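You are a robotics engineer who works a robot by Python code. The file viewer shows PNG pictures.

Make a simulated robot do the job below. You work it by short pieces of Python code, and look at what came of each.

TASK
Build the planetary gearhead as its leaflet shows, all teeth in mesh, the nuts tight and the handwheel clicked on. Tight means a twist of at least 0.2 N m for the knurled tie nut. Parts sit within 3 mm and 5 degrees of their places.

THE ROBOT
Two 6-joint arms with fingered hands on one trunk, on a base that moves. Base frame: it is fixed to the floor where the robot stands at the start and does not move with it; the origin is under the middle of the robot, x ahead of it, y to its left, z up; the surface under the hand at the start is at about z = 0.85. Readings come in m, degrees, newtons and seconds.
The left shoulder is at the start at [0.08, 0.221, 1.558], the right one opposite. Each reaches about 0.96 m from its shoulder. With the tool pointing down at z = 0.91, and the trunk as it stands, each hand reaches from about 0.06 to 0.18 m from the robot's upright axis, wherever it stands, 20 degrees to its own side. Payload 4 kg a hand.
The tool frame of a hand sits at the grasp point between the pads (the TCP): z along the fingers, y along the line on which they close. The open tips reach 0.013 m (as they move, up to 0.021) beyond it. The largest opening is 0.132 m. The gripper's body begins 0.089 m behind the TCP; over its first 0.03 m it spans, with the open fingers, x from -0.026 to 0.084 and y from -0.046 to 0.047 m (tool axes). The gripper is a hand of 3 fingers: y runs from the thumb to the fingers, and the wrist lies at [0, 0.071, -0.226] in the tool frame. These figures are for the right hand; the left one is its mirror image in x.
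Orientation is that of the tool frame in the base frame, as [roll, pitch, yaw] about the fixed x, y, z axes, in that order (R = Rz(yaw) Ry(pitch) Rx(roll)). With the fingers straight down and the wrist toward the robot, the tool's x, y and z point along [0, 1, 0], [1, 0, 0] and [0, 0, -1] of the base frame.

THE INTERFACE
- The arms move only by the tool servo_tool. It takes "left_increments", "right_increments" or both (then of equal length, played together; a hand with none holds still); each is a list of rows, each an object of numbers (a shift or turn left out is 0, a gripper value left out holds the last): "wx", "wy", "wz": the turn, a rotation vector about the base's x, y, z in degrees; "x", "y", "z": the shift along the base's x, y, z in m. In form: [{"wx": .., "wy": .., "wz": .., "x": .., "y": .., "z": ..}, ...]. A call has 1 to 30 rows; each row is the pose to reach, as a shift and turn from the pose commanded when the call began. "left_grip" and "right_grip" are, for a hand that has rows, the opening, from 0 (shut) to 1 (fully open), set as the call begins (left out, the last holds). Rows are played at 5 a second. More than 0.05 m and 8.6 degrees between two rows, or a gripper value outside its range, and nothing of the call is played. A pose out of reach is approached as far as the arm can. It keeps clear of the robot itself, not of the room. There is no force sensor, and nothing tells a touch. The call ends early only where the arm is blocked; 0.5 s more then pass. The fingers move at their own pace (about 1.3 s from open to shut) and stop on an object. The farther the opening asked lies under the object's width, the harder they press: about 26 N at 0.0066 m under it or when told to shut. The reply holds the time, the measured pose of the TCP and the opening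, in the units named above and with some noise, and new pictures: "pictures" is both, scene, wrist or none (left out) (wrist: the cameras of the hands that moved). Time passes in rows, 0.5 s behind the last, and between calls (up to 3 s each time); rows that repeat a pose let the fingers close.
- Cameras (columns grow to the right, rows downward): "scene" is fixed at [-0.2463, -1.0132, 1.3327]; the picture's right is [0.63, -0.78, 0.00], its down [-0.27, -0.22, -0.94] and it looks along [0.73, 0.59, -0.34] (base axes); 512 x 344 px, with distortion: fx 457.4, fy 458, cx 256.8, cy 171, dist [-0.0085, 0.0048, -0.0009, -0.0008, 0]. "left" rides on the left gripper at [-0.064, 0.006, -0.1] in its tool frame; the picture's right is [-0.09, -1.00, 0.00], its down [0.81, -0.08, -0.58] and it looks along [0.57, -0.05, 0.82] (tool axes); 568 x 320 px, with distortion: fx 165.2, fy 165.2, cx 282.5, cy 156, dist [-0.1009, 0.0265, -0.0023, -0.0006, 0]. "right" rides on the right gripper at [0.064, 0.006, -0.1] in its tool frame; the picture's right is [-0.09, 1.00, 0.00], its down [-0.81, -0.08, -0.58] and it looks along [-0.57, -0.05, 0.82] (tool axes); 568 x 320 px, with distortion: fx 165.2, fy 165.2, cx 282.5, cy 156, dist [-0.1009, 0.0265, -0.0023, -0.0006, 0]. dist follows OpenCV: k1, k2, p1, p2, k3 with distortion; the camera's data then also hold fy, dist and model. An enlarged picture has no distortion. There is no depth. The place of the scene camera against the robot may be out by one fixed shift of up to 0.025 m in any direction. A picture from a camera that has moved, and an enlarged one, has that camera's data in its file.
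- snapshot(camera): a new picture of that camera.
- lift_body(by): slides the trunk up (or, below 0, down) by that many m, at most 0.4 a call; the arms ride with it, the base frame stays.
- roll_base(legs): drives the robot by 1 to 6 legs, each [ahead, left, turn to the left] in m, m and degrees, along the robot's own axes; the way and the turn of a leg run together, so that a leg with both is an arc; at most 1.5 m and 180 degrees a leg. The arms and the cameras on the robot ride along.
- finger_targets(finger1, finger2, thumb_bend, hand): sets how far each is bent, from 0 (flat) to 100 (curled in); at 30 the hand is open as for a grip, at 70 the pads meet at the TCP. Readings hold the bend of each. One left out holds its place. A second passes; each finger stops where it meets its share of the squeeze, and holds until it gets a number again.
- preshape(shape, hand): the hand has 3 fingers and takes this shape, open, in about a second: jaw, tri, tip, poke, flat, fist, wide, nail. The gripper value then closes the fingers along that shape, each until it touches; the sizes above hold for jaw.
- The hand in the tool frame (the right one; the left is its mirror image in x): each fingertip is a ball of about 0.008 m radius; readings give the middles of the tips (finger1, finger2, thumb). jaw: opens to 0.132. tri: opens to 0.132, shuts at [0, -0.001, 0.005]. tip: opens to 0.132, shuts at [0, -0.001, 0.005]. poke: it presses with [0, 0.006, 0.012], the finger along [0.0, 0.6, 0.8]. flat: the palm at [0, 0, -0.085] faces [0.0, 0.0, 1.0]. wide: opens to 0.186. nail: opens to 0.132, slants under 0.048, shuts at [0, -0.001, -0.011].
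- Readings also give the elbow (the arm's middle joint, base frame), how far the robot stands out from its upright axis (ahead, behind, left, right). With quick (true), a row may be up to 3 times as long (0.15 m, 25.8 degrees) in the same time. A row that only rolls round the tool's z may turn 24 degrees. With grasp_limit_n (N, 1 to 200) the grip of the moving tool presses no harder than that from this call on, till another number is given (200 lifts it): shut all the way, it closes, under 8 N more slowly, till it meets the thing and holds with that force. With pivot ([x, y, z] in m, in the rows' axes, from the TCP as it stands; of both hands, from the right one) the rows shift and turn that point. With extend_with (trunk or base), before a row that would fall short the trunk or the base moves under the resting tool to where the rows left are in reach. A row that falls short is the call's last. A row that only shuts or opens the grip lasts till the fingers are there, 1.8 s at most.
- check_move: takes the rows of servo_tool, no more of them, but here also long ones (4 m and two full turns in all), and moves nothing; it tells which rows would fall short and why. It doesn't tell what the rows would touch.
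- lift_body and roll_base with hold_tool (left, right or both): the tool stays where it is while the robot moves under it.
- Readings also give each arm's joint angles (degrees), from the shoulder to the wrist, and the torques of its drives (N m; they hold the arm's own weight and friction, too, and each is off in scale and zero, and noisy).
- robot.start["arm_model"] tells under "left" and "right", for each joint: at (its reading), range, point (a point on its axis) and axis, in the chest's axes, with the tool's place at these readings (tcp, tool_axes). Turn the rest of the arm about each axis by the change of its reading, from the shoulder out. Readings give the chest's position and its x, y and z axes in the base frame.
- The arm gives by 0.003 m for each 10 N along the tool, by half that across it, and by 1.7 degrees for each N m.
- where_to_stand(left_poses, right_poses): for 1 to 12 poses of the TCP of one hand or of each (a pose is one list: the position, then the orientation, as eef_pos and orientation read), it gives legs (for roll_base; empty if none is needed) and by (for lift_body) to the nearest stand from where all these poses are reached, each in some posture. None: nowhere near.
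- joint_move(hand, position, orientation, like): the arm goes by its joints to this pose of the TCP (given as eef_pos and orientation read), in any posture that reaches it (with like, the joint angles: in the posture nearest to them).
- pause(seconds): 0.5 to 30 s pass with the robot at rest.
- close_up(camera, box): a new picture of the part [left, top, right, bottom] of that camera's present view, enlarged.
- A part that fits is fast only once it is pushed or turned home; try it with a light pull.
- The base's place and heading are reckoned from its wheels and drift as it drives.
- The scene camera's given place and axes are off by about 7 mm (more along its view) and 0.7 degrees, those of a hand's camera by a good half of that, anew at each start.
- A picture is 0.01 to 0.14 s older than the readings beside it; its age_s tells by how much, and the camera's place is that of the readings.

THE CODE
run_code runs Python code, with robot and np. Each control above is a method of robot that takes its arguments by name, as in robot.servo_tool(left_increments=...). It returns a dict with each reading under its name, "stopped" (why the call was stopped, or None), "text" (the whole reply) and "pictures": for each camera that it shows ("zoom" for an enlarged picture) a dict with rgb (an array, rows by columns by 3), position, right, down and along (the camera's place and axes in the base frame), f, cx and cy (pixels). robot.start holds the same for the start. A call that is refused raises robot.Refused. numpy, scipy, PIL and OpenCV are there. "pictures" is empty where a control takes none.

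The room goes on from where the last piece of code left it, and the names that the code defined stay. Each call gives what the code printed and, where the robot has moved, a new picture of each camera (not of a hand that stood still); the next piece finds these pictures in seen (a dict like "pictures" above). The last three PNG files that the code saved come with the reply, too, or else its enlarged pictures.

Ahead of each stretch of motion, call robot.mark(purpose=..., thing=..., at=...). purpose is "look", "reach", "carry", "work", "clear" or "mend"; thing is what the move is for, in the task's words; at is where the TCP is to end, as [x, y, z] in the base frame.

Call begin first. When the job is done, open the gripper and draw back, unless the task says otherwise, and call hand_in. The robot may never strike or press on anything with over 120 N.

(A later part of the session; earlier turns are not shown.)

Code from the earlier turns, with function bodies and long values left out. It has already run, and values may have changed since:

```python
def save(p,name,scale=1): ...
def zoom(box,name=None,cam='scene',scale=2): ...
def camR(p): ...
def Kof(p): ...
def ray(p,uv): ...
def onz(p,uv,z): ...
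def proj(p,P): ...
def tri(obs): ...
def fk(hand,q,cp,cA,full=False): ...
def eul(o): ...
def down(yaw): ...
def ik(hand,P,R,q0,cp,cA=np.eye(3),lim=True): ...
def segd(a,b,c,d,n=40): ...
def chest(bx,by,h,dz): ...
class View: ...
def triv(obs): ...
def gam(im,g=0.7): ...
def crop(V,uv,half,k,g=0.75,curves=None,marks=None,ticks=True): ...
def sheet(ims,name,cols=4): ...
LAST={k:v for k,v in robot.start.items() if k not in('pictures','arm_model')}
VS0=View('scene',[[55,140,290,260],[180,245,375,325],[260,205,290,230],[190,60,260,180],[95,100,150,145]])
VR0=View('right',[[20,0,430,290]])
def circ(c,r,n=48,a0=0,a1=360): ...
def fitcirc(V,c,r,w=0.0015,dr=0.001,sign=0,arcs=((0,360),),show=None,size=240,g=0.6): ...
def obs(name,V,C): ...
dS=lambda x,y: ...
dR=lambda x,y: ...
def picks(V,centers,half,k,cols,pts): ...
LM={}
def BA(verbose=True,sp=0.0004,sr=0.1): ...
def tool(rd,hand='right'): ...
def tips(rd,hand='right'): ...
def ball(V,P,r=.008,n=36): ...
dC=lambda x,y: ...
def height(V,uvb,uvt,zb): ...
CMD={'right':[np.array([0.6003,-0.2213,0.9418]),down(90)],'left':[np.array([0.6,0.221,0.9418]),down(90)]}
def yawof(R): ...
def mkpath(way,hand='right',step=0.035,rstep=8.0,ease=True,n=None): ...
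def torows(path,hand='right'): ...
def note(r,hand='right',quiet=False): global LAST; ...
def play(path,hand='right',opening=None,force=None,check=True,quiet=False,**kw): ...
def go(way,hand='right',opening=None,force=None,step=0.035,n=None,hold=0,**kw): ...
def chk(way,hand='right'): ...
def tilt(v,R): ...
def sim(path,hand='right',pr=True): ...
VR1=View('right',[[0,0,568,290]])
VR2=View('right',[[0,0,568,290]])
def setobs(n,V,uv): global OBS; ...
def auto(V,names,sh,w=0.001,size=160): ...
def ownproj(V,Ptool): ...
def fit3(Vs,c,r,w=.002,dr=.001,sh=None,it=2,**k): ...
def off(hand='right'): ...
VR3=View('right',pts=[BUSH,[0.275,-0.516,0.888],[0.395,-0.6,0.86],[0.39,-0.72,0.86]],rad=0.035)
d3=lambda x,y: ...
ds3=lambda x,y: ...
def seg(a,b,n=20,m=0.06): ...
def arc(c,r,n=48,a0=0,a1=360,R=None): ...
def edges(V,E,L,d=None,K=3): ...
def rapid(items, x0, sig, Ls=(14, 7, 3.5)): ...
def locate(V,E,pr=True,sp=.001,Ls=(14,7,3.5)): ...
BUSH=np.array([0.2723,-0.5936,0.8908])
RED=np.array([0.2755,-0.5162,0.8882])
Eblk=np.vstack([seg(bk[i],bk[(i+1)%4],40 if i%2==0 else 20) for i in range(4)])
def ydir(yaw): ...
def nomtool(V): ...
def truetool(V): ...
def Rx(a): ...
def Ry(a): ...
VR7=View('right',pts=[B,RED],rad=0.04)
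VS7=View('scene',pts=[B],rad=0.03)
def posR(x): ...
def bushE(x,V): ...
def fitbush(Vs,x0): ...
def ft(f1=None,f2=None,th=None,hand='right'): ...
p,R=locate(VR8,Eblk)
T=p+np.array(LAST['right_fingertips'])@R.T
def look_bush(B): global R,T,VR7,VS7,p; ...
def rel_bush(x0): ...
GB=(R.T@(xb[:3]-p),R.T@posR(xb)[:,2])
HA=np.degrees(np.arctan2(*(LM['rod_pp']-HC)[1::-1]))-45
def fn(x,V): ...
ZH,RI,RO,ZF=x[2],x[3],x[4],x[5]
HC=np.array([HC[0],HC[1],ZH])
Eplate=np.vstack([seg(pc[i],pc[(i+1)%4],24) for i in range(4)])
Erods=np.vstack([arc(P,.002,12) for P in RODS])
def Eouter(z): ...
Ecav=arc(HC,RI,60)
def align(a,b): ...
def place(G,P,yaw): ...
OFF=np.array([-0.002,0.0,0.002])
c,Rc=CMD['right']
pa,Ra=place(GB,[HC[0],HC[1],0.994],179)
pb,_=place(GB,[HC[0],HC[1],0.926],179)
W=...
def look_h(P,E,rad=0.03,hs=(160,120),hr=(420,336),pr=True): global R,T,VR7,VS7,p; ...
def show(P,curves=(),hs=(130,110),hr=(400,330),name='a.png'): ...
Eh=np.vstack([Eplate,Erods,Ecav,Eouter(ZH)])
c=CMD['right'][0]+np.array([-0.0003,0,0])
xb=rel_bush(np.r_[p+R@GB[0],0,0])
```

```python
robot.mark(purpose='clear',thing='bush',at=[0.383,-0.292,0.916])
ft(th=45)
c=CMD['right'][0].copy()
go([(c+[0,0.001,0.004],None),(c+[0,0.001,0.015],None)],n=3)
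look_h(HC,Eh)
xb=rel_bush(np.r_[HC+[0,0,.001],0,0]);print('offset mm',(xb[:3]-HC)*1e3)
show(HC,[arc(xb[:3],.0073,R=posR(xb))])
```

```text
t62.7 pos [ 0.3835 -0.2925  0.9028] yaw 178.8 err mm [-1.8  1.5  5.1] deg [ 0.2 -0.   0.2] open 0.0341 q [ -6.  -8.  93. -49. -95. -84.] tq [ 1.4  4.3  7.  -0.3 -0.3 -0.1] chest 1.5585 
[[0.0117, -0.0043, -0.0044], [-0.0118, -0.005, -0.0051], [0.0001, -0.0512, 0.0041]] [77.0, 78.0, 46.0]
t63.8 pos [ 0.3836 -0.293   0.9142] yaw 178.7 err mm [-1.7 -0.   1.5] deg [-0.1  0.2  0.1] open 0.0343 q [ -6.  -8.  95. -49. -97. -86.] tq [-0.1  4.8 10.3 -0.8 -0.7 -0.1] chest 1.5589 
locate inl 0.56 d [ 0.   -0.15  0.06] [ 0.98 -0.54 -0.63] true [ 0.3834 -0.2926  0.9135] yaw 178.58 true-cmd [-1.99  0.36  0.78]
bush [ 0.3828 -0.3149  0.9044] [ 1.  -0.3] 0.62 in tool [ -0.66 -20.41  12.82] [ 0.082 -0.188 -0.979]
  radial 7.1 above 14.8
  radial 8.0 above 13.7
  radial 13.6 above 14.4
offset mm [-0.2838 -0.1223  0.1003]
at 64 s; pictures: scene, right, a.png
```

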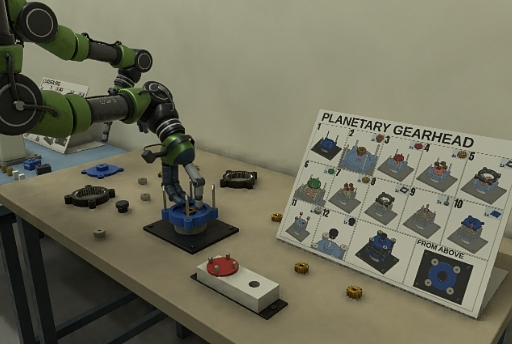

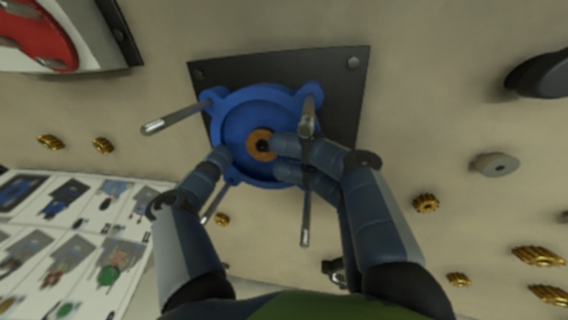

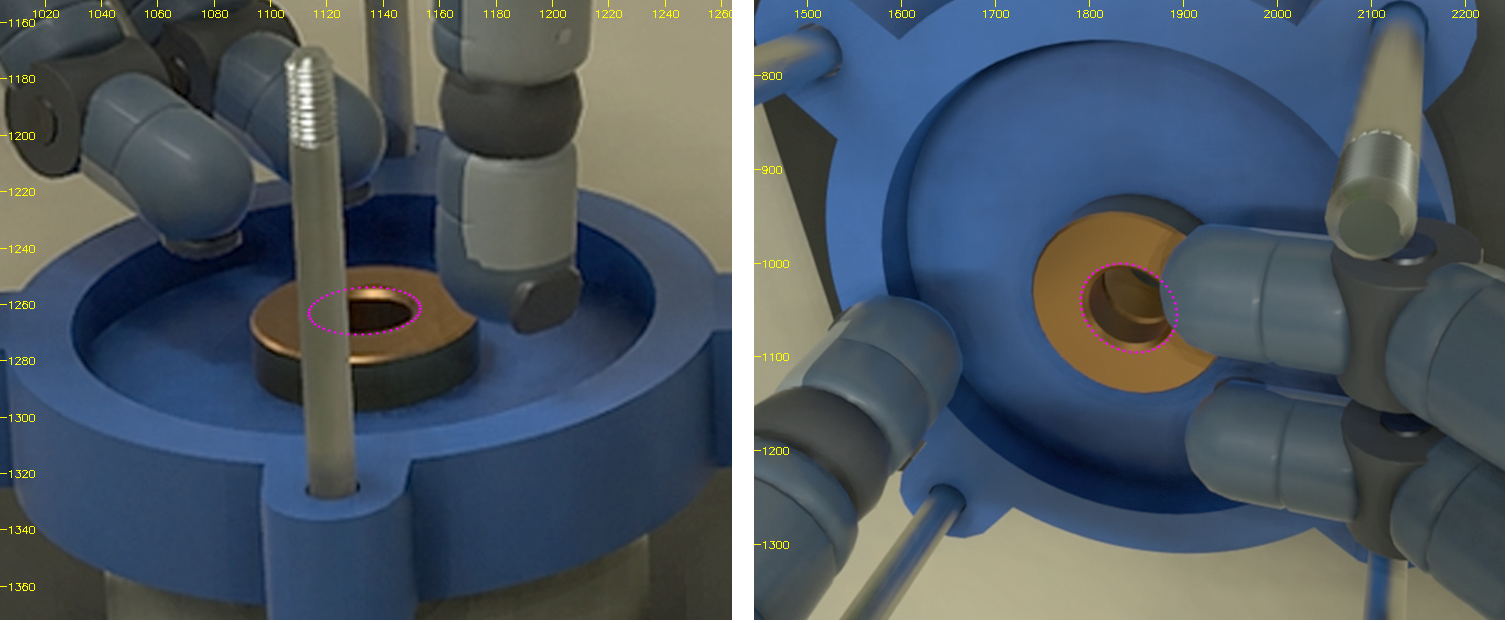

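```python
def handpts(op=0.0):
    # spheres (x,y,up,r) in mm about the held gear's centre, 'up' above the ball centres; op: extra opening per side
    S=[]
    def link(a,b,r0,r1,n=7):
        for t in np.linspace(0,1,n): S.append([*(np.array(a)*(1-t)+np.array(b)*t),r0*(1-t)+r1*t])
    for x in (-12,12):
        link((x,18.4+op,0),(x,33.6+op*.8,17),8,8.5);link((x,33.6+op*.8,17),(x,45.3+op*.5,48.5),9,10);link((x,45.3+op*.5,48.5),(x,25,90),10.5,11)
    link((0,-22-op,0),(0,-53-op*.3,48),9,11.5,12);link((0,-53-op*.3,48),(0,-25,92),12,13)
    return np.array(S)
def clear(S,c,psi,zball,obst):
    a=np.radians(psi);Y=np.array([np.cos(a),np.sin(a)]);X=np.array([-Y[1],Y[0]])
    P=c+S[:,:1]*X+S[:,1:2]*Y;z=zball+S[:,2];m=1e9
    for o,r,top in obst:
        d=np.linalg.norm(P-o,axis=1)-r;h=z-top
        m=min(m,(np.where(h>0,np.hypot(np.maximum(d,0),h),d)-S[:,3]).min())
    return m
def u2(a): return np.array([np.cos(np.radians(a)),np.sin(np.radians(a))])
SS=[handpts(0),handpts(2.5)]
def best_psi(beta,k,done,rodtop,lift,psis=np.arange(46,156,3.),extra=()):
    ob=[(54.1*u2(HA+45+90*i),3,rodtop) for i in range(4)]+[(24*u2(beta+90*j),14 if j in done else 4,12.5) for j in range(4) if j!=k]+list(extra)
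    cl=[min(clear(S,24*u2(beta+90*k),ps,9.5+lift,ob) for S in SS) for ps in psis];i=int(np.argmax(cl));return cl[i],psis[i]
import itertools
for lift in (2,6):
  for beta in range(0,90,10):
    memo={};res=[]
    for order in itertools.permutations(range(4)):
        r=[]
        for i,k in enumerate(order):
            key=(k,frozenset(order[:i]))
            if key not in memo: memo[key]=best_psi(beta,k,order[:i],54.4,lift)
            r.append(memo[key])
        res.append((min(x[0] for x in r),sum(x[0] for x in r),order,r))
    b=max(res);print(lift,beta,round(b[0],1),[(beta+90*k,round(float(x[0]),1),int(x[1])) for k,x in zip(b[2],b[3])])
```

```text
2 0 -1.4 [(270, 2.9, 46), (0, 2.9, 136), (180, 1.0, 46), (90, -1.4, 85)]
2 10 -1.5 [(190, -1.3, 106), (280, 3.3, 55), (10, 2.3, 145), (100, -1.5, 103)]
2 20 -1.5 [(200, -0.5, 136), (290, 2.9, 64), (20, 2.6, 154), (110, -1.5, 106)]
2 30 -4.7 [(210, 2.5, 139), (300, 2.9, 76), (30, -1.1, 154), (120, -4.7, 133)]
2 40 -1.5 [(220, 3.5, 139), (310, 1.8, 88), (40, 0.1, 130), (130, -1.5, 133)]
2 50 -2.5 [(320, 2.4, 97), (230, 1.7, 94), (50, -1.1, 136), (140, -2.5, 133)]
2 60 -3.3 [(330, -0.1, 97), (240, 2.9, 106), (150, -1.7, 55), (60, -3.3, 70)]
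2 70 -1.6 [(340, -1.0, 70), (70, 1.0, 70), (250, 2.3, 115), (160, -1.6, 154)]
2 80 -1.4 [(350, -0.0, 133), (260, 2.9, 124), (170, -1.1, 46), (80, -1.4, 85)]
6 0 0.8 [(270, 4.9, 46), (0, 4.9, 136), (180, 1.0, 46), (90, 0.8, 91)]
6 10 -0.9 [(190, -0.9, 106), (280, 5.3, 55), (10, 4.1, 142), (100, 0.8, 100)]
6 20 -0.4 [(290, 4.9, 64), (20, 4.9, 154), (200, -0.1, 106), (110, -0.4, 106)]
6 30 -3.5 [(300, 4.9, 76), (30, 1.3, 154), (120, 0.3, 94), (210, -3.5, 76)]
6 40 -0.6 [(220, 3.9, 139), (310, 3.2, 88), (40, 0.9, 130), (130, -0.6, 133)]
6 50 -2.5 [(320, 2.9, 97), (230, 3.7, 91), (50, -0.2, 136), (140, -2.5, 133)]
6 60 -2.6 [(330, 0.6, 151), (240, 4.9, 106), (150, -0.9, 52), (60, -2.6, 70)]
6 70 -0.8 [(340, -0.2, 70), (250, 5.3, 115), (160, -0.8, 46), (70, 0.8, 70)]
6 80 0.8 [(350, 1.5, 133), (260, 4.9, 124), (170, 1.3, 46), (80, 0.8, 79)]
at 64 s; pictures: none, as the robot has not moved
```

```python
robot.mark(purpose='reach',thing='red carrier',at=[0.2755,-0.5162,0.892])
c=CMD['right'][0].copy()
go([(c+[0,-0.008,0.035],down(178)@Rx(4)),(np.array([0.380,-0.325,0.985]),178)])
r=robot.preshape(shape='jaw',hand='right');note(r)
OFF=np.array([-0.002,-0.0005,0.002])
Rg=down(92)@Rx(-2)
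W=[((0.33,-0.44,0.98),160),(np.r_[RED[:2],0.938]-OFF,120),(np.r_[RED[:2],0.904]-OFF,down(94)@Rx(-2),0.01)]
print(sim(mkpath(W))[:,4].round(0));chk(W)
```

```text
t65.0 pos [ 0.3789 -0.3248  0.9886] yaw 178.0 err mm [-1.1  0.2  3.6] deg [0.  0.1 0. ] open 0.0343 q [   6.  -12.  114.  -40.  -96. -101.] tq [ 0.3  5.  10.5 -0.6 -0.4 -0. ] chest 1.5589 
t65.9 pos [ 0.379  -0.3248  0.9887] yaw 178.0 err mm [-1.   0.2  3.7] deg [-0.1  0.1  0. ] open 0.1311 q [   6.  -12.  114.  -40.  -96. -101.] tq [ 0.   5.  10.2 -0.3 -0.3 -0.2] chest 1.5589 
n 13 min [  11.  -12.   86.  -40. -110. -104.    0.] max [ 48.    1.8 113.2 -31.2 -92.5 -57.1   0. ]
[ -95.  -94.  -93.  -92.  -94.  -96.  -97.  -99. -102. -105. -107. -110. -110.]
13 every row is in reach
right fingertips at the last pose, as now bent (base frame): [[0.345, -0.498, 0.9], [0.347, -0.522, 0.9], [0.201, -0.52, 0.897]]
at 66 s; pictures: scene, right
```

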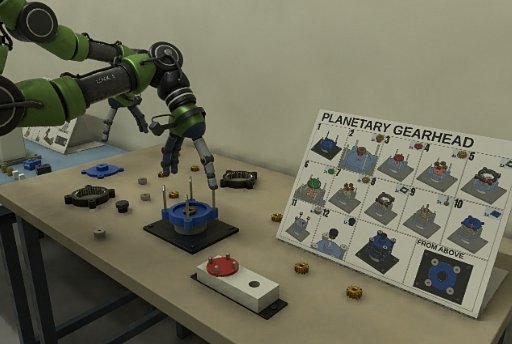

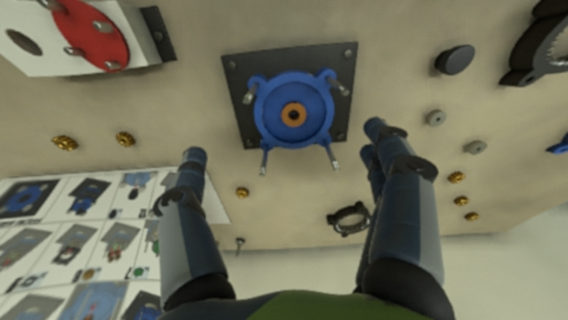

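```python
VR9=View('right',[[0,0,568,260]]);locate(VR9,Eh)
W[0]=((0.33,-0.44,0.983),160)
go(W,opening=0.068,force=12)
print(LAST['right_fingertips'],LAST['right_bend'])
def carE(x,V,zb=0.005):
    # x: top centre, tilt x,y, pin angle, radius
    Rb=posR(x);c=x[:3];t=V.pose()[1];az=np.degrees(np.arctan2(*(t-c)[1::-1]));E=[arc(c-Rb[:,2]*.0003,x[6],40,az+92,az+268,R=Rb),arc(c-Rb[:,2]*(zb-.0003),x[6],30,az-75,az+75,R=Rb)]
    for k in range(4):
        b=c+Rb@np.r_[.024*u2(np.degrees(x[5])+90*k),0];v=t-b;v-=Rb[:,2]*(v@Rb[:,2]);s=np.cross(Rb[:,2],v/np.linalg.norm(v))*.004
        E+=[seg(b+s,b+s+Rb[:,2]*.011,6,.1),seg(b-s,b-s+Rb[:,2]*.011,6,.1)]
    return np.vstack(E)
def fitcar(Vs,x0,pr=True,sr=.0005):
    x,fr,sd=rapid([(V,(lambda x,V=V:(carE(x,V),None))) for V in Vs],x0,[.002]*3+[.05]*2+[.1,sr],Ls=(14,7,3.5))
    if pr: print('carrier',x[:3],'tilt',np.degrees(x[3:5]).round(1),'pins %.1f r %.2f inl %.2f'%(np.degrees(x[5]),x[6]*1e3,fr))
    return x
def look_b(P):
    global VR7,VS7,p,R,T
    VR7=View('right',pts=[BUSH,RED],rad=0.05);VS7=View('scene',pts=[P],rad=0.055)
    p,R=locate(VR7,Eblk);T=p+np.array(LAST['right_fingertips'])@R.T
look_b(RED)
xr=fitcar([VR7,VS7,VR2,VR3],np.r_[RED,0,0,np.radians(17.7),.0297]);print(R.T@(xr[:3]-p)*1e3)
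show(RED,[carE(xr,VR7),Eblk],hs=(170,130),hr=(480,380))
```

```text
locate inl 0.87 d [-0.08 -0.08  0.03] [-0.23  0.39 -1.63] true [ 0.379  -0.324   0.9872] yaw 177.85 true-cmd [-0.95  0.95  2.16]
t69.0 pos [ 0.2752 -0.5165  0.9057] yaw 94.1 err mm [-2.3 -0.8  3.7] deg [0.1 0.3 0.1] open 0.0678 q [  49.    1.   87.  -32. -110.  -58.] tq [ 1.   7.3  8.9 -0.1 -0.9 -0.2] chest 1.5586 
[[0.0121, 0.0427, 0.0051], [-0.0123, 0.0429, 0.0051], [-0.0005, -0.0431, 0.0042]] [50.0, 50.0, 49.0]
locate inl 0.88 d [-0.1   0.02  0.04] [-0.3  -1.07  0.54] true [ 0.2754 -0.5178  0.9038] yaw 94.08 true-cmd [-2.08 -2.06  1.83]
carrier [ 0.2752 -0.5163  0.8889] tilt [ 0.3 -0.4] pins 17.8 r 29.58 inl 0.78
[ 1.4592 -0.582  14.8833]
at 69 s; pictures: scene, right, a.png
```

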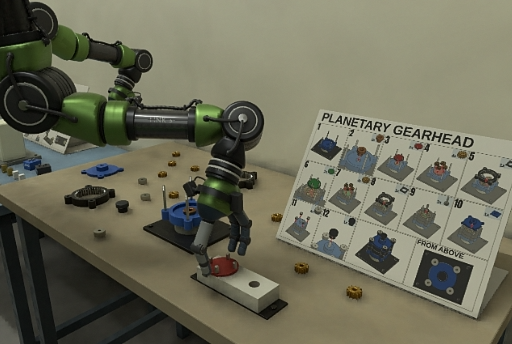

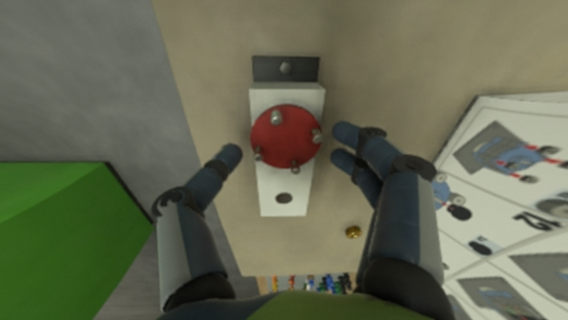

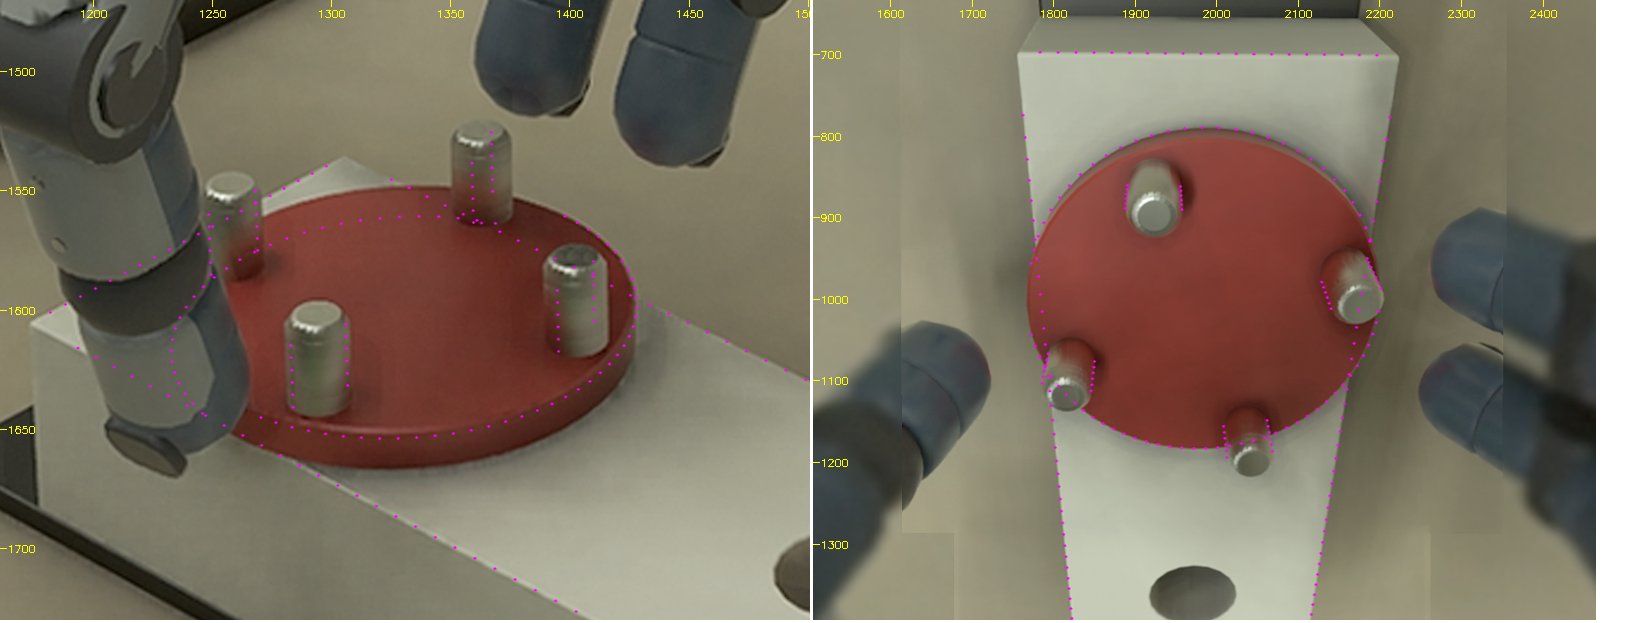

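```python
def nudge(ptrue,tgt,Rn=None,hand='right'): return (CMD[hand][0]+np.array(tgt)-ptrue,Rn)
w=nudge(p,[0.2738,-0.5163,0.8905],Rg)
go([(w[0]+[0,0,0.006],Rg),w],step=0.005)
go([(CMD['right'][0],None)],opening=0.0,force=10,n=1)
print(LAST['right_fingertips'],LAST['right_bend'])
look_b(RED);xr=fitcar([VR7,VS7],xr,sr=1e-5)
def rel(x,r):
    Rb=posR(x);print('in tool',(R.T@(x[:3]-p)*1e3).round(2),(R.T@Rb[:,2]).round(3),'tips radial/above',[((np.hypot(*q[:2])-r).round(1).item(),q[2].round(1).item()) for q in (T-x[:3])@Rb*1e3])
    return (R.T@(x[:3]-p),R.T@Rb[:,2])
rel(xr,29.6);show(RED,[],hs=(170,130),hr=(480,380))
```

```text
t70.1 pos [ 0.2743 -0.5151  0.891 ] yaw 92.1 err mm [-1.6 -0.9  2.3] deg [0.1 0.3 0.1] open 0.0678 q [  49.    2.   84.  -30. -109.  -55.] tq [-0.4  7.4  8.5 -0.2 -0.7 -0.2] chest 1.5586 
t71.5 pos [ 0.2747 -0.5148  0.8908] yaw 92.1 err mm [-1.2 -0.6  2.1] deg [0.2 0.2 0.1] open 0.052 q [  49.    2.   84.  -30. -109.  -55.] tq [ 1.6  7.   9.3 -0.5 -0.8 -0.2] chest 1.5586 
[[0.0119, 0.0342, 0.0043], [-0.0127, 0.0347, 0.0052], [-0.0004, -0.0343, 0.0034]] [54.0, 54.0, 54.0]
locate inl 0.91 d [-0.07  0.03  0.  ] [-0.61 -0.08  0.85] true [ 0.2746 -0.5162  0.89  ] yaw 91.94 true-cmd [-1.32 -1.97  1.37]
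carrier [ 0.2759 -0.5161  0.8891] tilt [ 0.4 -0.2] pins 17.2 r 29.58 inl 0.75
in tool [0.03 1.27 0.96] [-0.006  0.025 -1.   ] tips radial/above [(5.5, -2.6), (6.3, -3.3), (5.9, -3.3)]
at 72 s; pictures: scene, right, a.png
```

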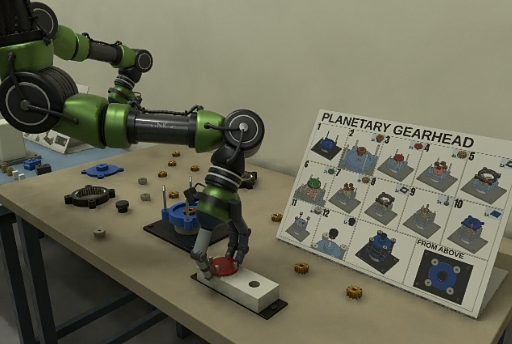

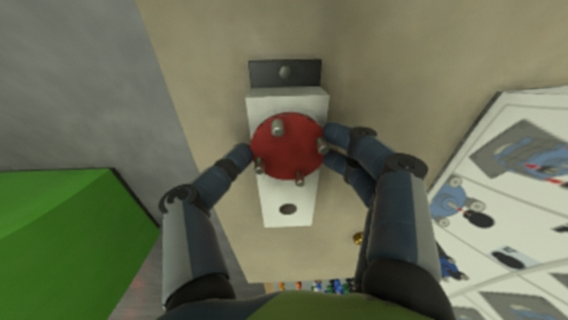

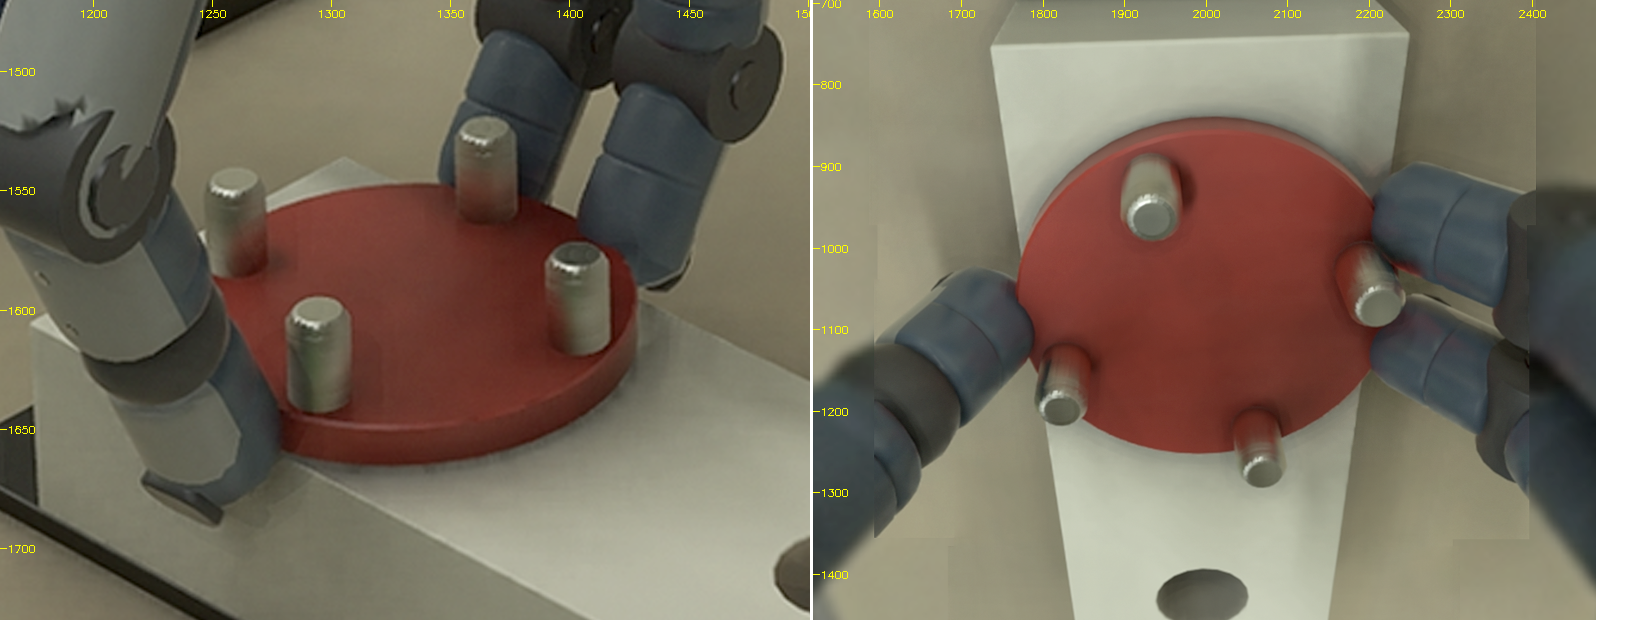

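```python
robot.mark(purpose='carry',thing='red carrier',at=[0.383,-0.316,0.915])
GR=rel(xr,29.6)
def lifted(G,dz,yaw,c0,hand='right'):
    pp,Rn=place(G,c0+[0,0,dz],yaw);return pp,Rn
OFF=p-CMD['right'][0];c0=np.array([0.2754,-0.5163,xr[2]])
W=[]
for dz,yw,st in [(0.008,93,.005),(0.025,102,.008),(0.045,118,.015)]:
    pp,Rn=lifted(GR,dz,yw,c0);W.append((pp-OFF,Rn,st))
go(W)
look_b(RED+[0,0,.035]);xr=fitcar([VR7,VS7],np.r_[p+R@GR[0],0,0,np.radians(17.2+26),xr[6]],sr=1e-5);GR=rel(xr,29.6)
show(RED+[0,0,.03],[carE(xr,VS7)],hs=(170,130),hr=(480,380))
```

```text
in tool [0.03 1.27 0.96] [-0.006  0.025 -1.   ] tips radial/above [(5.5, -2.6), (6.3, -3.3), (5.9, -3.3)]
t73.5 pos [ 0.2744 -0.5149  0.9351] yaw 118.0 err mm [-1.2  0.1  1.4] deg [0.3 0.1 0. ] open 0.0514 q [  47.   -3.   96.  -38. -102.  -80.] tq [ 1.   6.8 10.4 -0.7 -0.4 -0.2] chest 1.5586 
locate inl 0.63 d [-0.06 -0.04 -0.07] [ 1.52 -0.42  0.52] true [ 0.2741 -0.5165  0.9348] yaw 117.85 true-cmd [-1.5  -1.53  1.11]
carrier [ 0.2749 -0.5161  0.9333] tilt [-0.4 -0.7] pins 42.7 r 29.58 inl 0.72
in tool [-0.03  0.9   1.56] [ 0.01   0.016 -1.   ] tips radial/above [(5.8, -2.1), (5.7, -3.6), (5.6, -2.4)]
at 73 s; pictures: scene, right, a.png
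```

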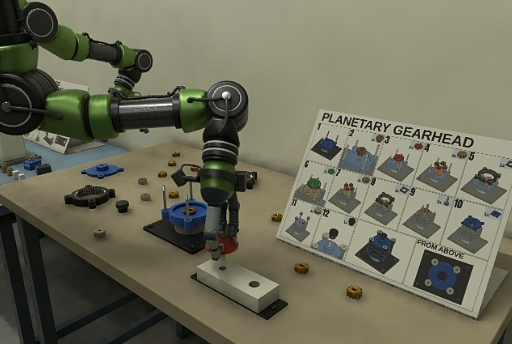

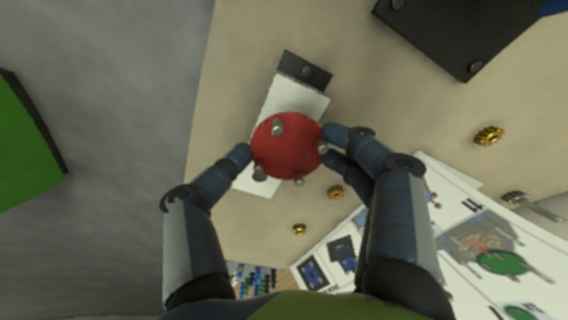

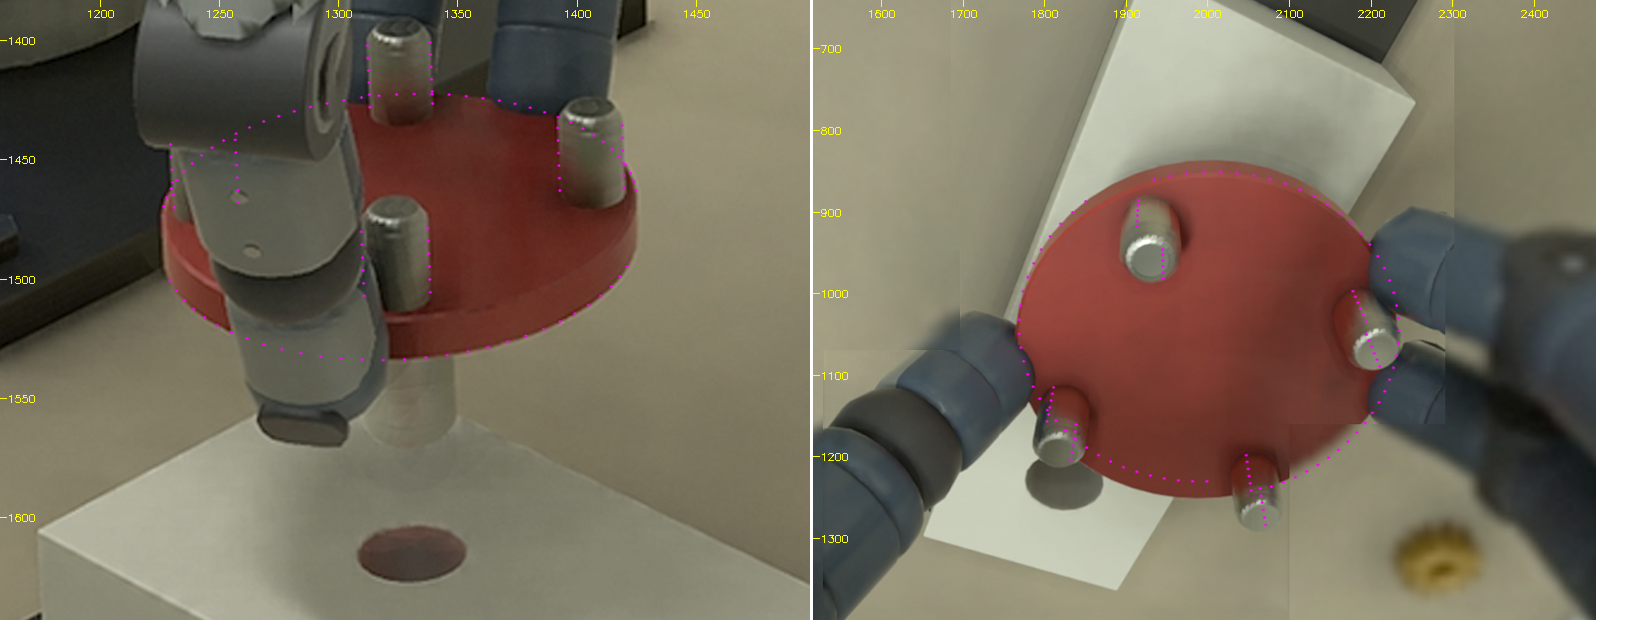

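```python
OFF=np.array([-0.0015,0.0003,0.0015])
def pw(G,P,yaw,st=0.035,OFF_=None): pp,Rn=place(G,P,yaw);return (pp-(OFF if OFF_ is None else OFF_),Rn,st)
W=[pw(GR,[0.30,-0.47,0.985],145),pw(GR,[0.345,-0.385,1.005],160),pw(GR,[HC[0],HC[1],1.0],165),pw(GR,[HC[0],HC[1],0.96],165,.025),pw(GR,[HC[0],HC[1],0.940],165,.012)]
sim(mkpath(W));go(W)
look_h(HC+[0,0,.025],Eh)
xr=fitcar([VR7,VS7],np.r_[p+R@GR[0],0,0,0,xr[6]],sr=1e-5);GR=rel(xr,29.6)
tipb=xr[:3]-posR(xr)[:,2]*.0305;print('shaft end',(tipb-HC)*1e3)
show(HC+[0,0,.02],[arc(tipb,.006),arc(HC,.0073),arc(xr[:3],.0296,R=posR(xr))],hs=(150,120),hr=(480,380))
```

```text
n 13 min [   6.  -10.   99.  -41. -108. -101.    0.] max [ 45.1  -3.3 115.2 -38.7 -98.6 -83.6   0. ]
t76.5 pos [ 0.3823 -0.3148  0.9422] yaw 165.1 err mm [-2.   1.2  2.2] deg [-0.1 -0.   0.1] open 0.0513 q [   5.   -9.  104.  -39. -100.  -86.] tq [ 1.1  5.5 10.2 -0.5 -0.3 -0.2] chest 1.5582 
locate inl 0.54 d [-0.08 -0.13  0.02] [ 0.71  1.24 -0.53] true [ 0.3834 -0.3155  0.9417] yaw 165.17 true-cmd [-0.94  0.53  1.63]
carrier [ 0.3837 -0.3147  0.9394] tilt [-0.6 -0.6] pins -0.4 r 29.59 inl 0.67
in tool [-0.15  0.78  2.29] [ 0.021  0.018 -1.   ] tips radial/above [(6.0, -1.1), (5.7, -2.9), (5.5, -1.7)]
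shaft end [ 0.9709 -0.218   4.6158]
at 76 s; pictures: scene, right, a.png
```

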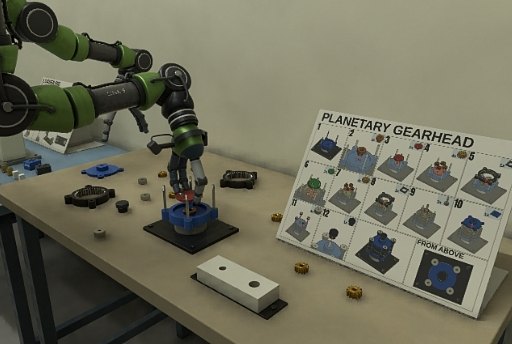

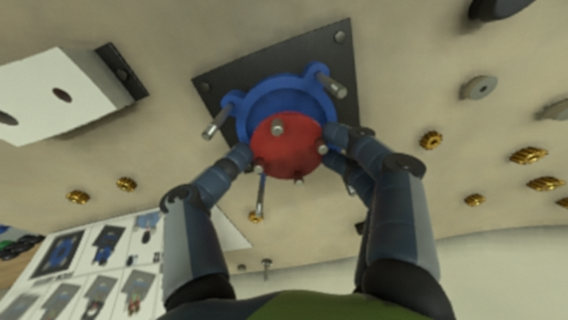

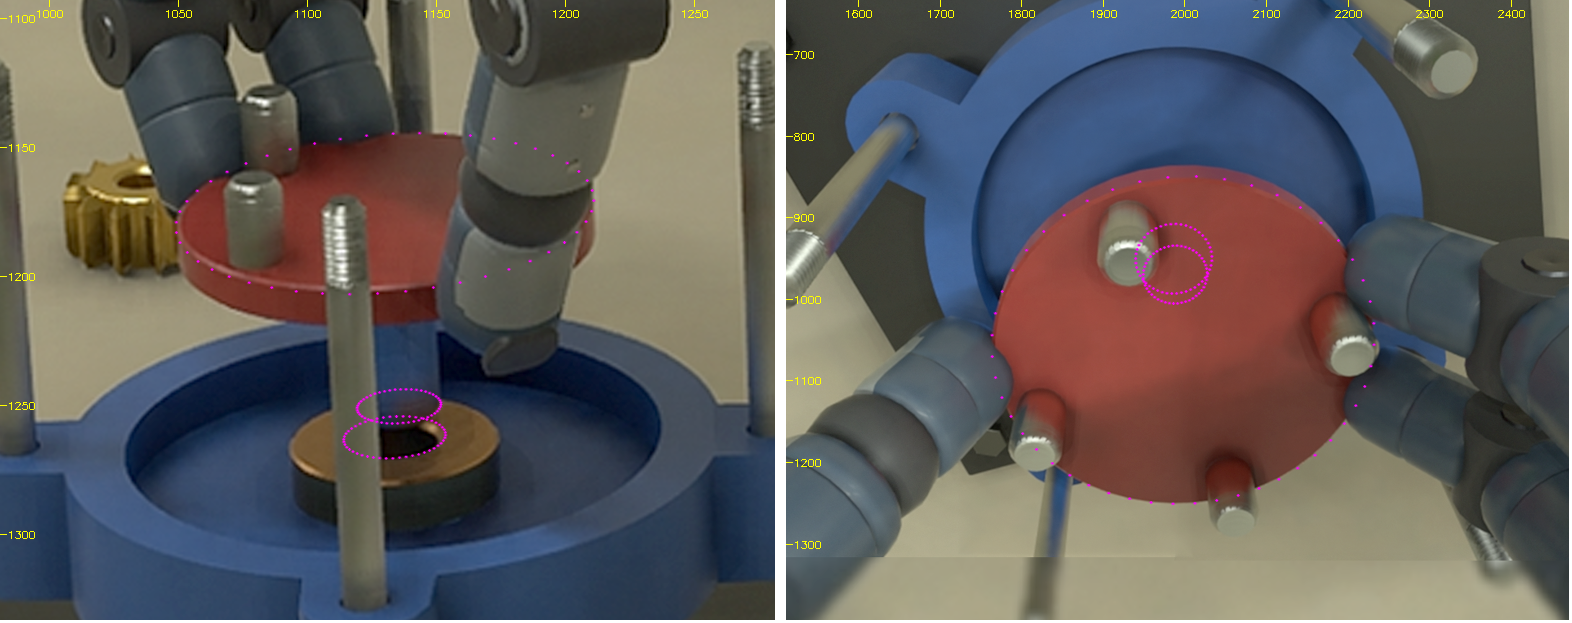

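```python
c,Rc=CMD['right'];c=c+np.array([-0.0011,0.0002,0])
go([(c+[0,0,-0.003],None),(c+[0,0,-0.009],None,0.003),(c+[0,0,-0.023],None,0.005)],step=0.003)
look_h(HC+[0,0,.01],Eh)
xr=fitcar([VR7,VS7],np.r_[p+R@GR[0],0,0,0,xr[6]],sr=1e-5);GR=rel(xr,29.6);print((xr[:3]-HC)*1e3)
show(HC+[0,0,.01],[],hs=(150,120),hr=(480,380))
```

```text
t78.3 pos [ 0.3814 -0.3156  0.9182] yaw 165.1 err mm [-1.8  0.2  1.2] deg [-0.1 -0.   0.1] open 0.0513 q [  5.  -9. 100. -39. -96. -83.] tq [ 0.5  5.3  9.8 -0.7 -0.7 -0.3] chest 1.5582 
locate inl 0.56 d [-0.14 -0.05 -0.01] [ 1.33 -0.33  0.97] true [ 0.3816 -0.3155  0.9185] yaw 165.10 true-cmd [-1.63  0.33  1.49]
carrier [ 0.3821 -0.3147  0.9163] tilt [-0.9 -2. ] pins -0.5 r 29.59 inl 0.65
in tool [-0.29  0.85  2.28] [ 0.045  0.019 -0.999] tips radial/above [(6.0, -0.9), (5.6, -3.2), (5.5, -1.8)]
[-0.9832  0.1205 11.992 ]
at 78 s; pictures: scene, right, a.png
```

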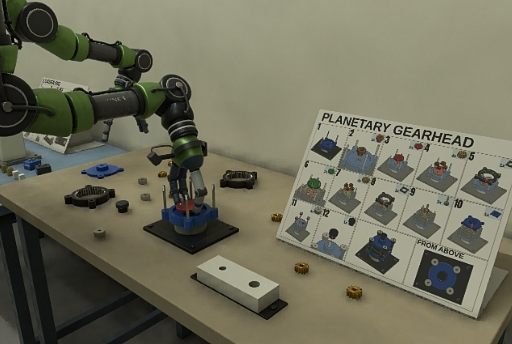

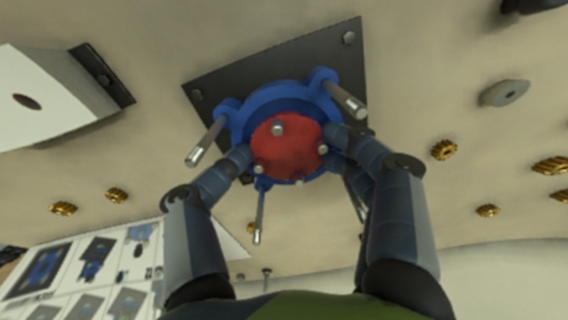

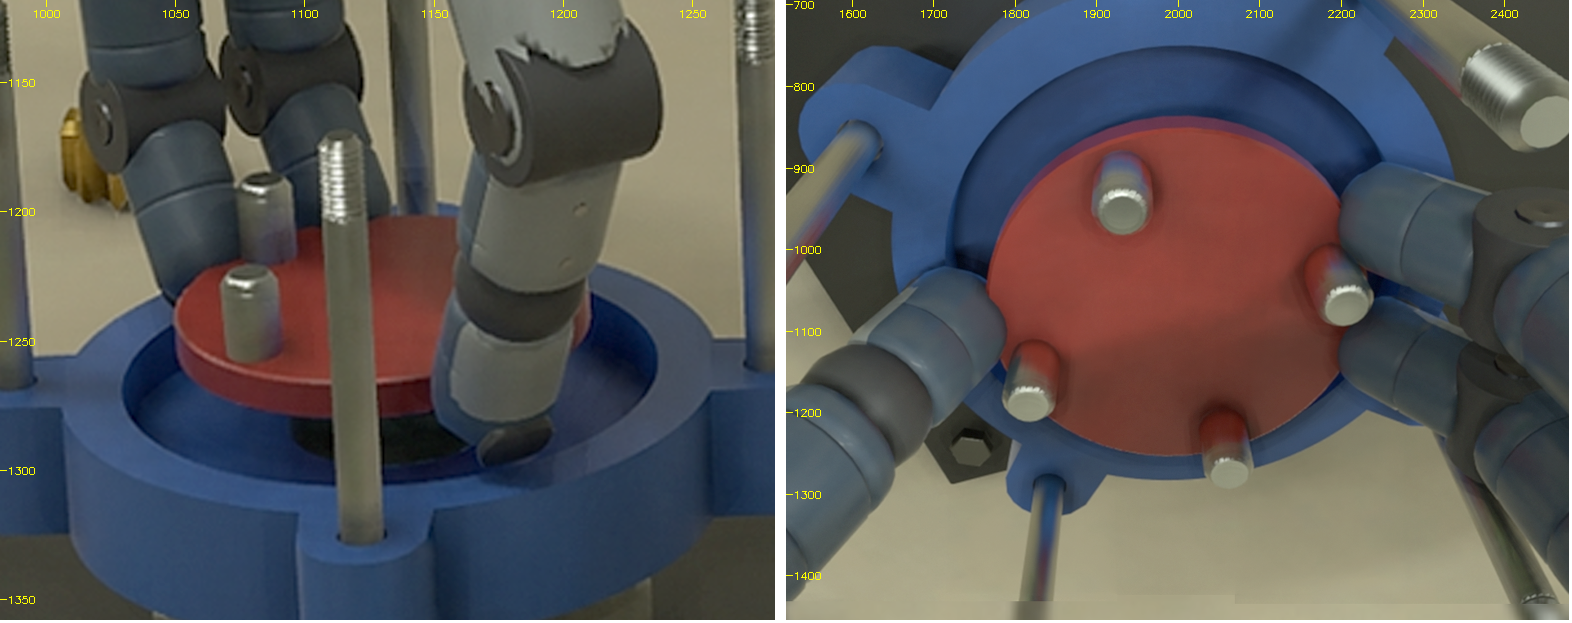

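```python
c,Rc=CMD['right'];c=c+np.array([0.0008,0,-0.0012])
go([(c,None)],n=1,quiet=True)
robot.mark(purpose='clear',thing='red carrier',at=[0.382,-0.316,0.985])
go([(c,None)],opening=0.062,n=2,quiet=True)
go([(c+[0,0,0.03],down(170)),(np.array([0.382,-0.325,0.985]),178)])
VR10=View('right',pts=[HC,[.55,-.435,.86],[.395,-.6,.86],[.39,-.72,.86]],rad=0.08);VS7=View('scene',pts=[HC],rad=0.05);VR7=VR10
p,R=locate(VR10,Eh)
xr=fitcar([VR7,VS7],np.r_[HC+[0,0,.005],0,0,0,xr[6]],sr=1e-5);print((xr[:3]-HC)*1e3)
show(HC+[0,0,.01],[carE(xr,VR7)],hs=(150,120),hr=(300,260))
```

```text
t81.2 pos [ 0.3811 -0.3235  0.988 ] yaw 177.9 err mm [-0.9  1.5  3. ] deg [-0.1  0.3 -0.1] open 0.0615 q [   6.  -12.  113.  -40.  -96. -100.] tq [ 1.2  4.5 10.3 -0.6 -0.3 -0.3] chest 1.5581 
locate inl 0.83 d [-0.   -0.09 -0.08] [-0.02  0.43  0.59] true [ 0.3809 -0.3242  0.9862] yaw 177.74 true-cmd [-1.11  0.81  1.16]
carrier [ 0.3837 -0.3146  0.9098] tilt [ 0.7 -0.8] pins -1.4 r 29.59 inl 0.88
[0.6211 0.1862 5.5354]
at 81 s; pictures: scene, right, a.png
```

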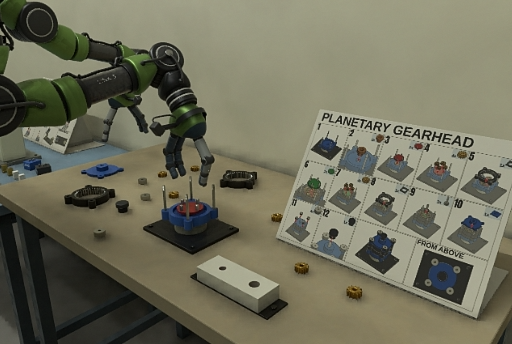

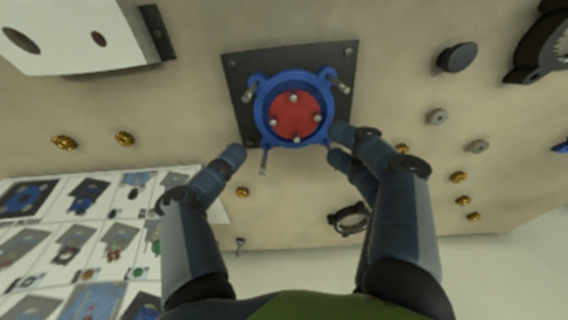

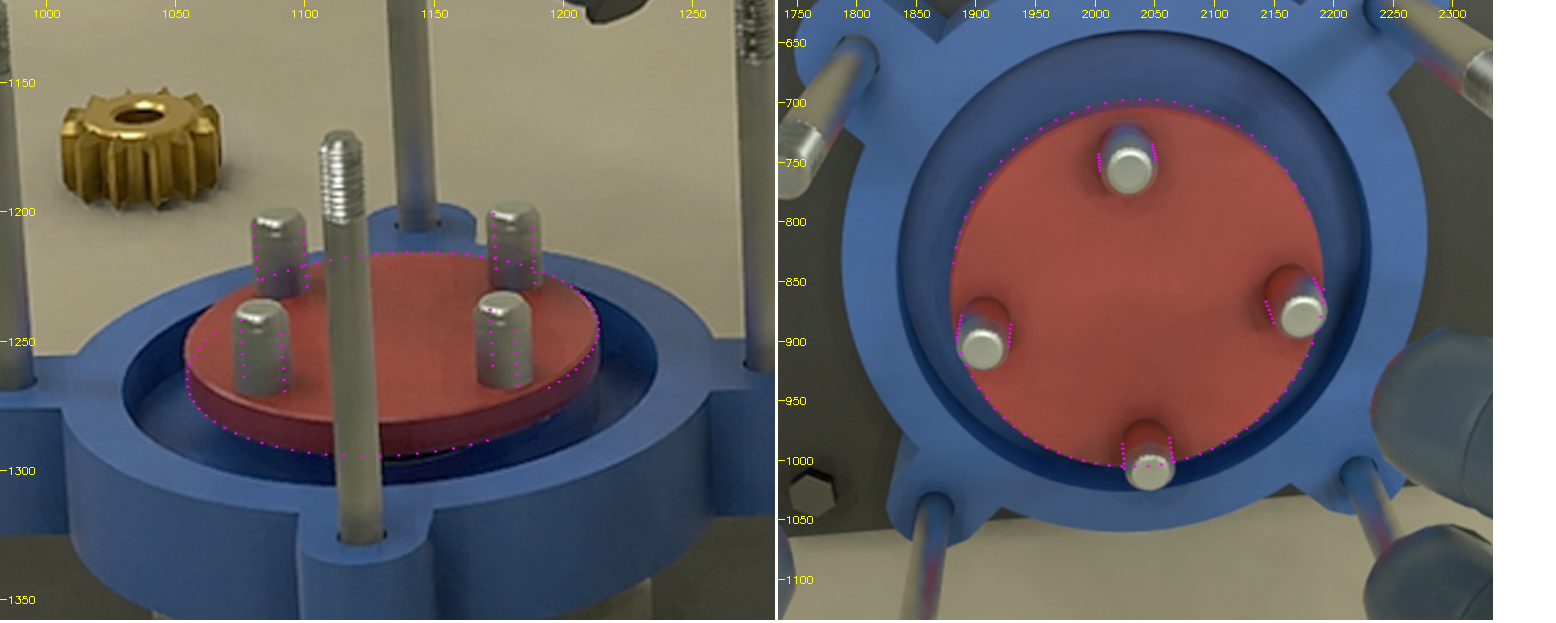

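```python
ZC1=ZH+0.005;BETA=-1.4;ZT=0.8524;ZGt=0.8644
G0={'g1':(.4885,-.136),'g2':VS0.onz(dS(539,179),ZGt)[:2],'g3':VS0.onz(dS(583,132),ZGt)[:2],'g4':VS0.onz(dS(601,90),ZGt)[:2],'g5':VS0.onz(dS(686,154),ZGt)[:2],'g6':VS0.onz(dS(1056,373),ZGt)[:2],'g7':VS0.onz(dS(1167,598),ZGt)[:2],'g8':VS0.onz(dS(1405,706),ZGt)[:2]}
G0['g1']=LM['g_1'][:2]
for k,v in G0.items(): print(k,np.array(v))
sheet([gam(VR0.ortho([*G0['g1'],ZGt],.018,540),.8),gam(VR1.ortho([*G0['g6'],ZGt],.018,540),.8),crop(VS0,VS0.proj([*G0['g8'],ZGt-.006])[0],60,4.5)],'a.png',3)
sheet([crop(VS0,VS0.proj([*G0[k],ZGt-.006])[0],h,95/h,ticks=False) for k,h in [(k,.019*VS0.f/np.linalg.norm(np.r_[G0[k],ZGt]-VS0.t0)) for k in G0]],'b.png',8)
```

```text
g1 [ 0.4889 -0.1349]
g2 [0.574  0.0132]
g3 [0.658 0.066]
g4 [0.733 0.132]
g5 [ 0.6713 -0.0256]
g6 [ 0.5505 -0.4347]
g7 [ 0.401  -0.6057]
g8 [ 0.3937 -0.7222]
at 81 s; pictures: a.png, b.png
```

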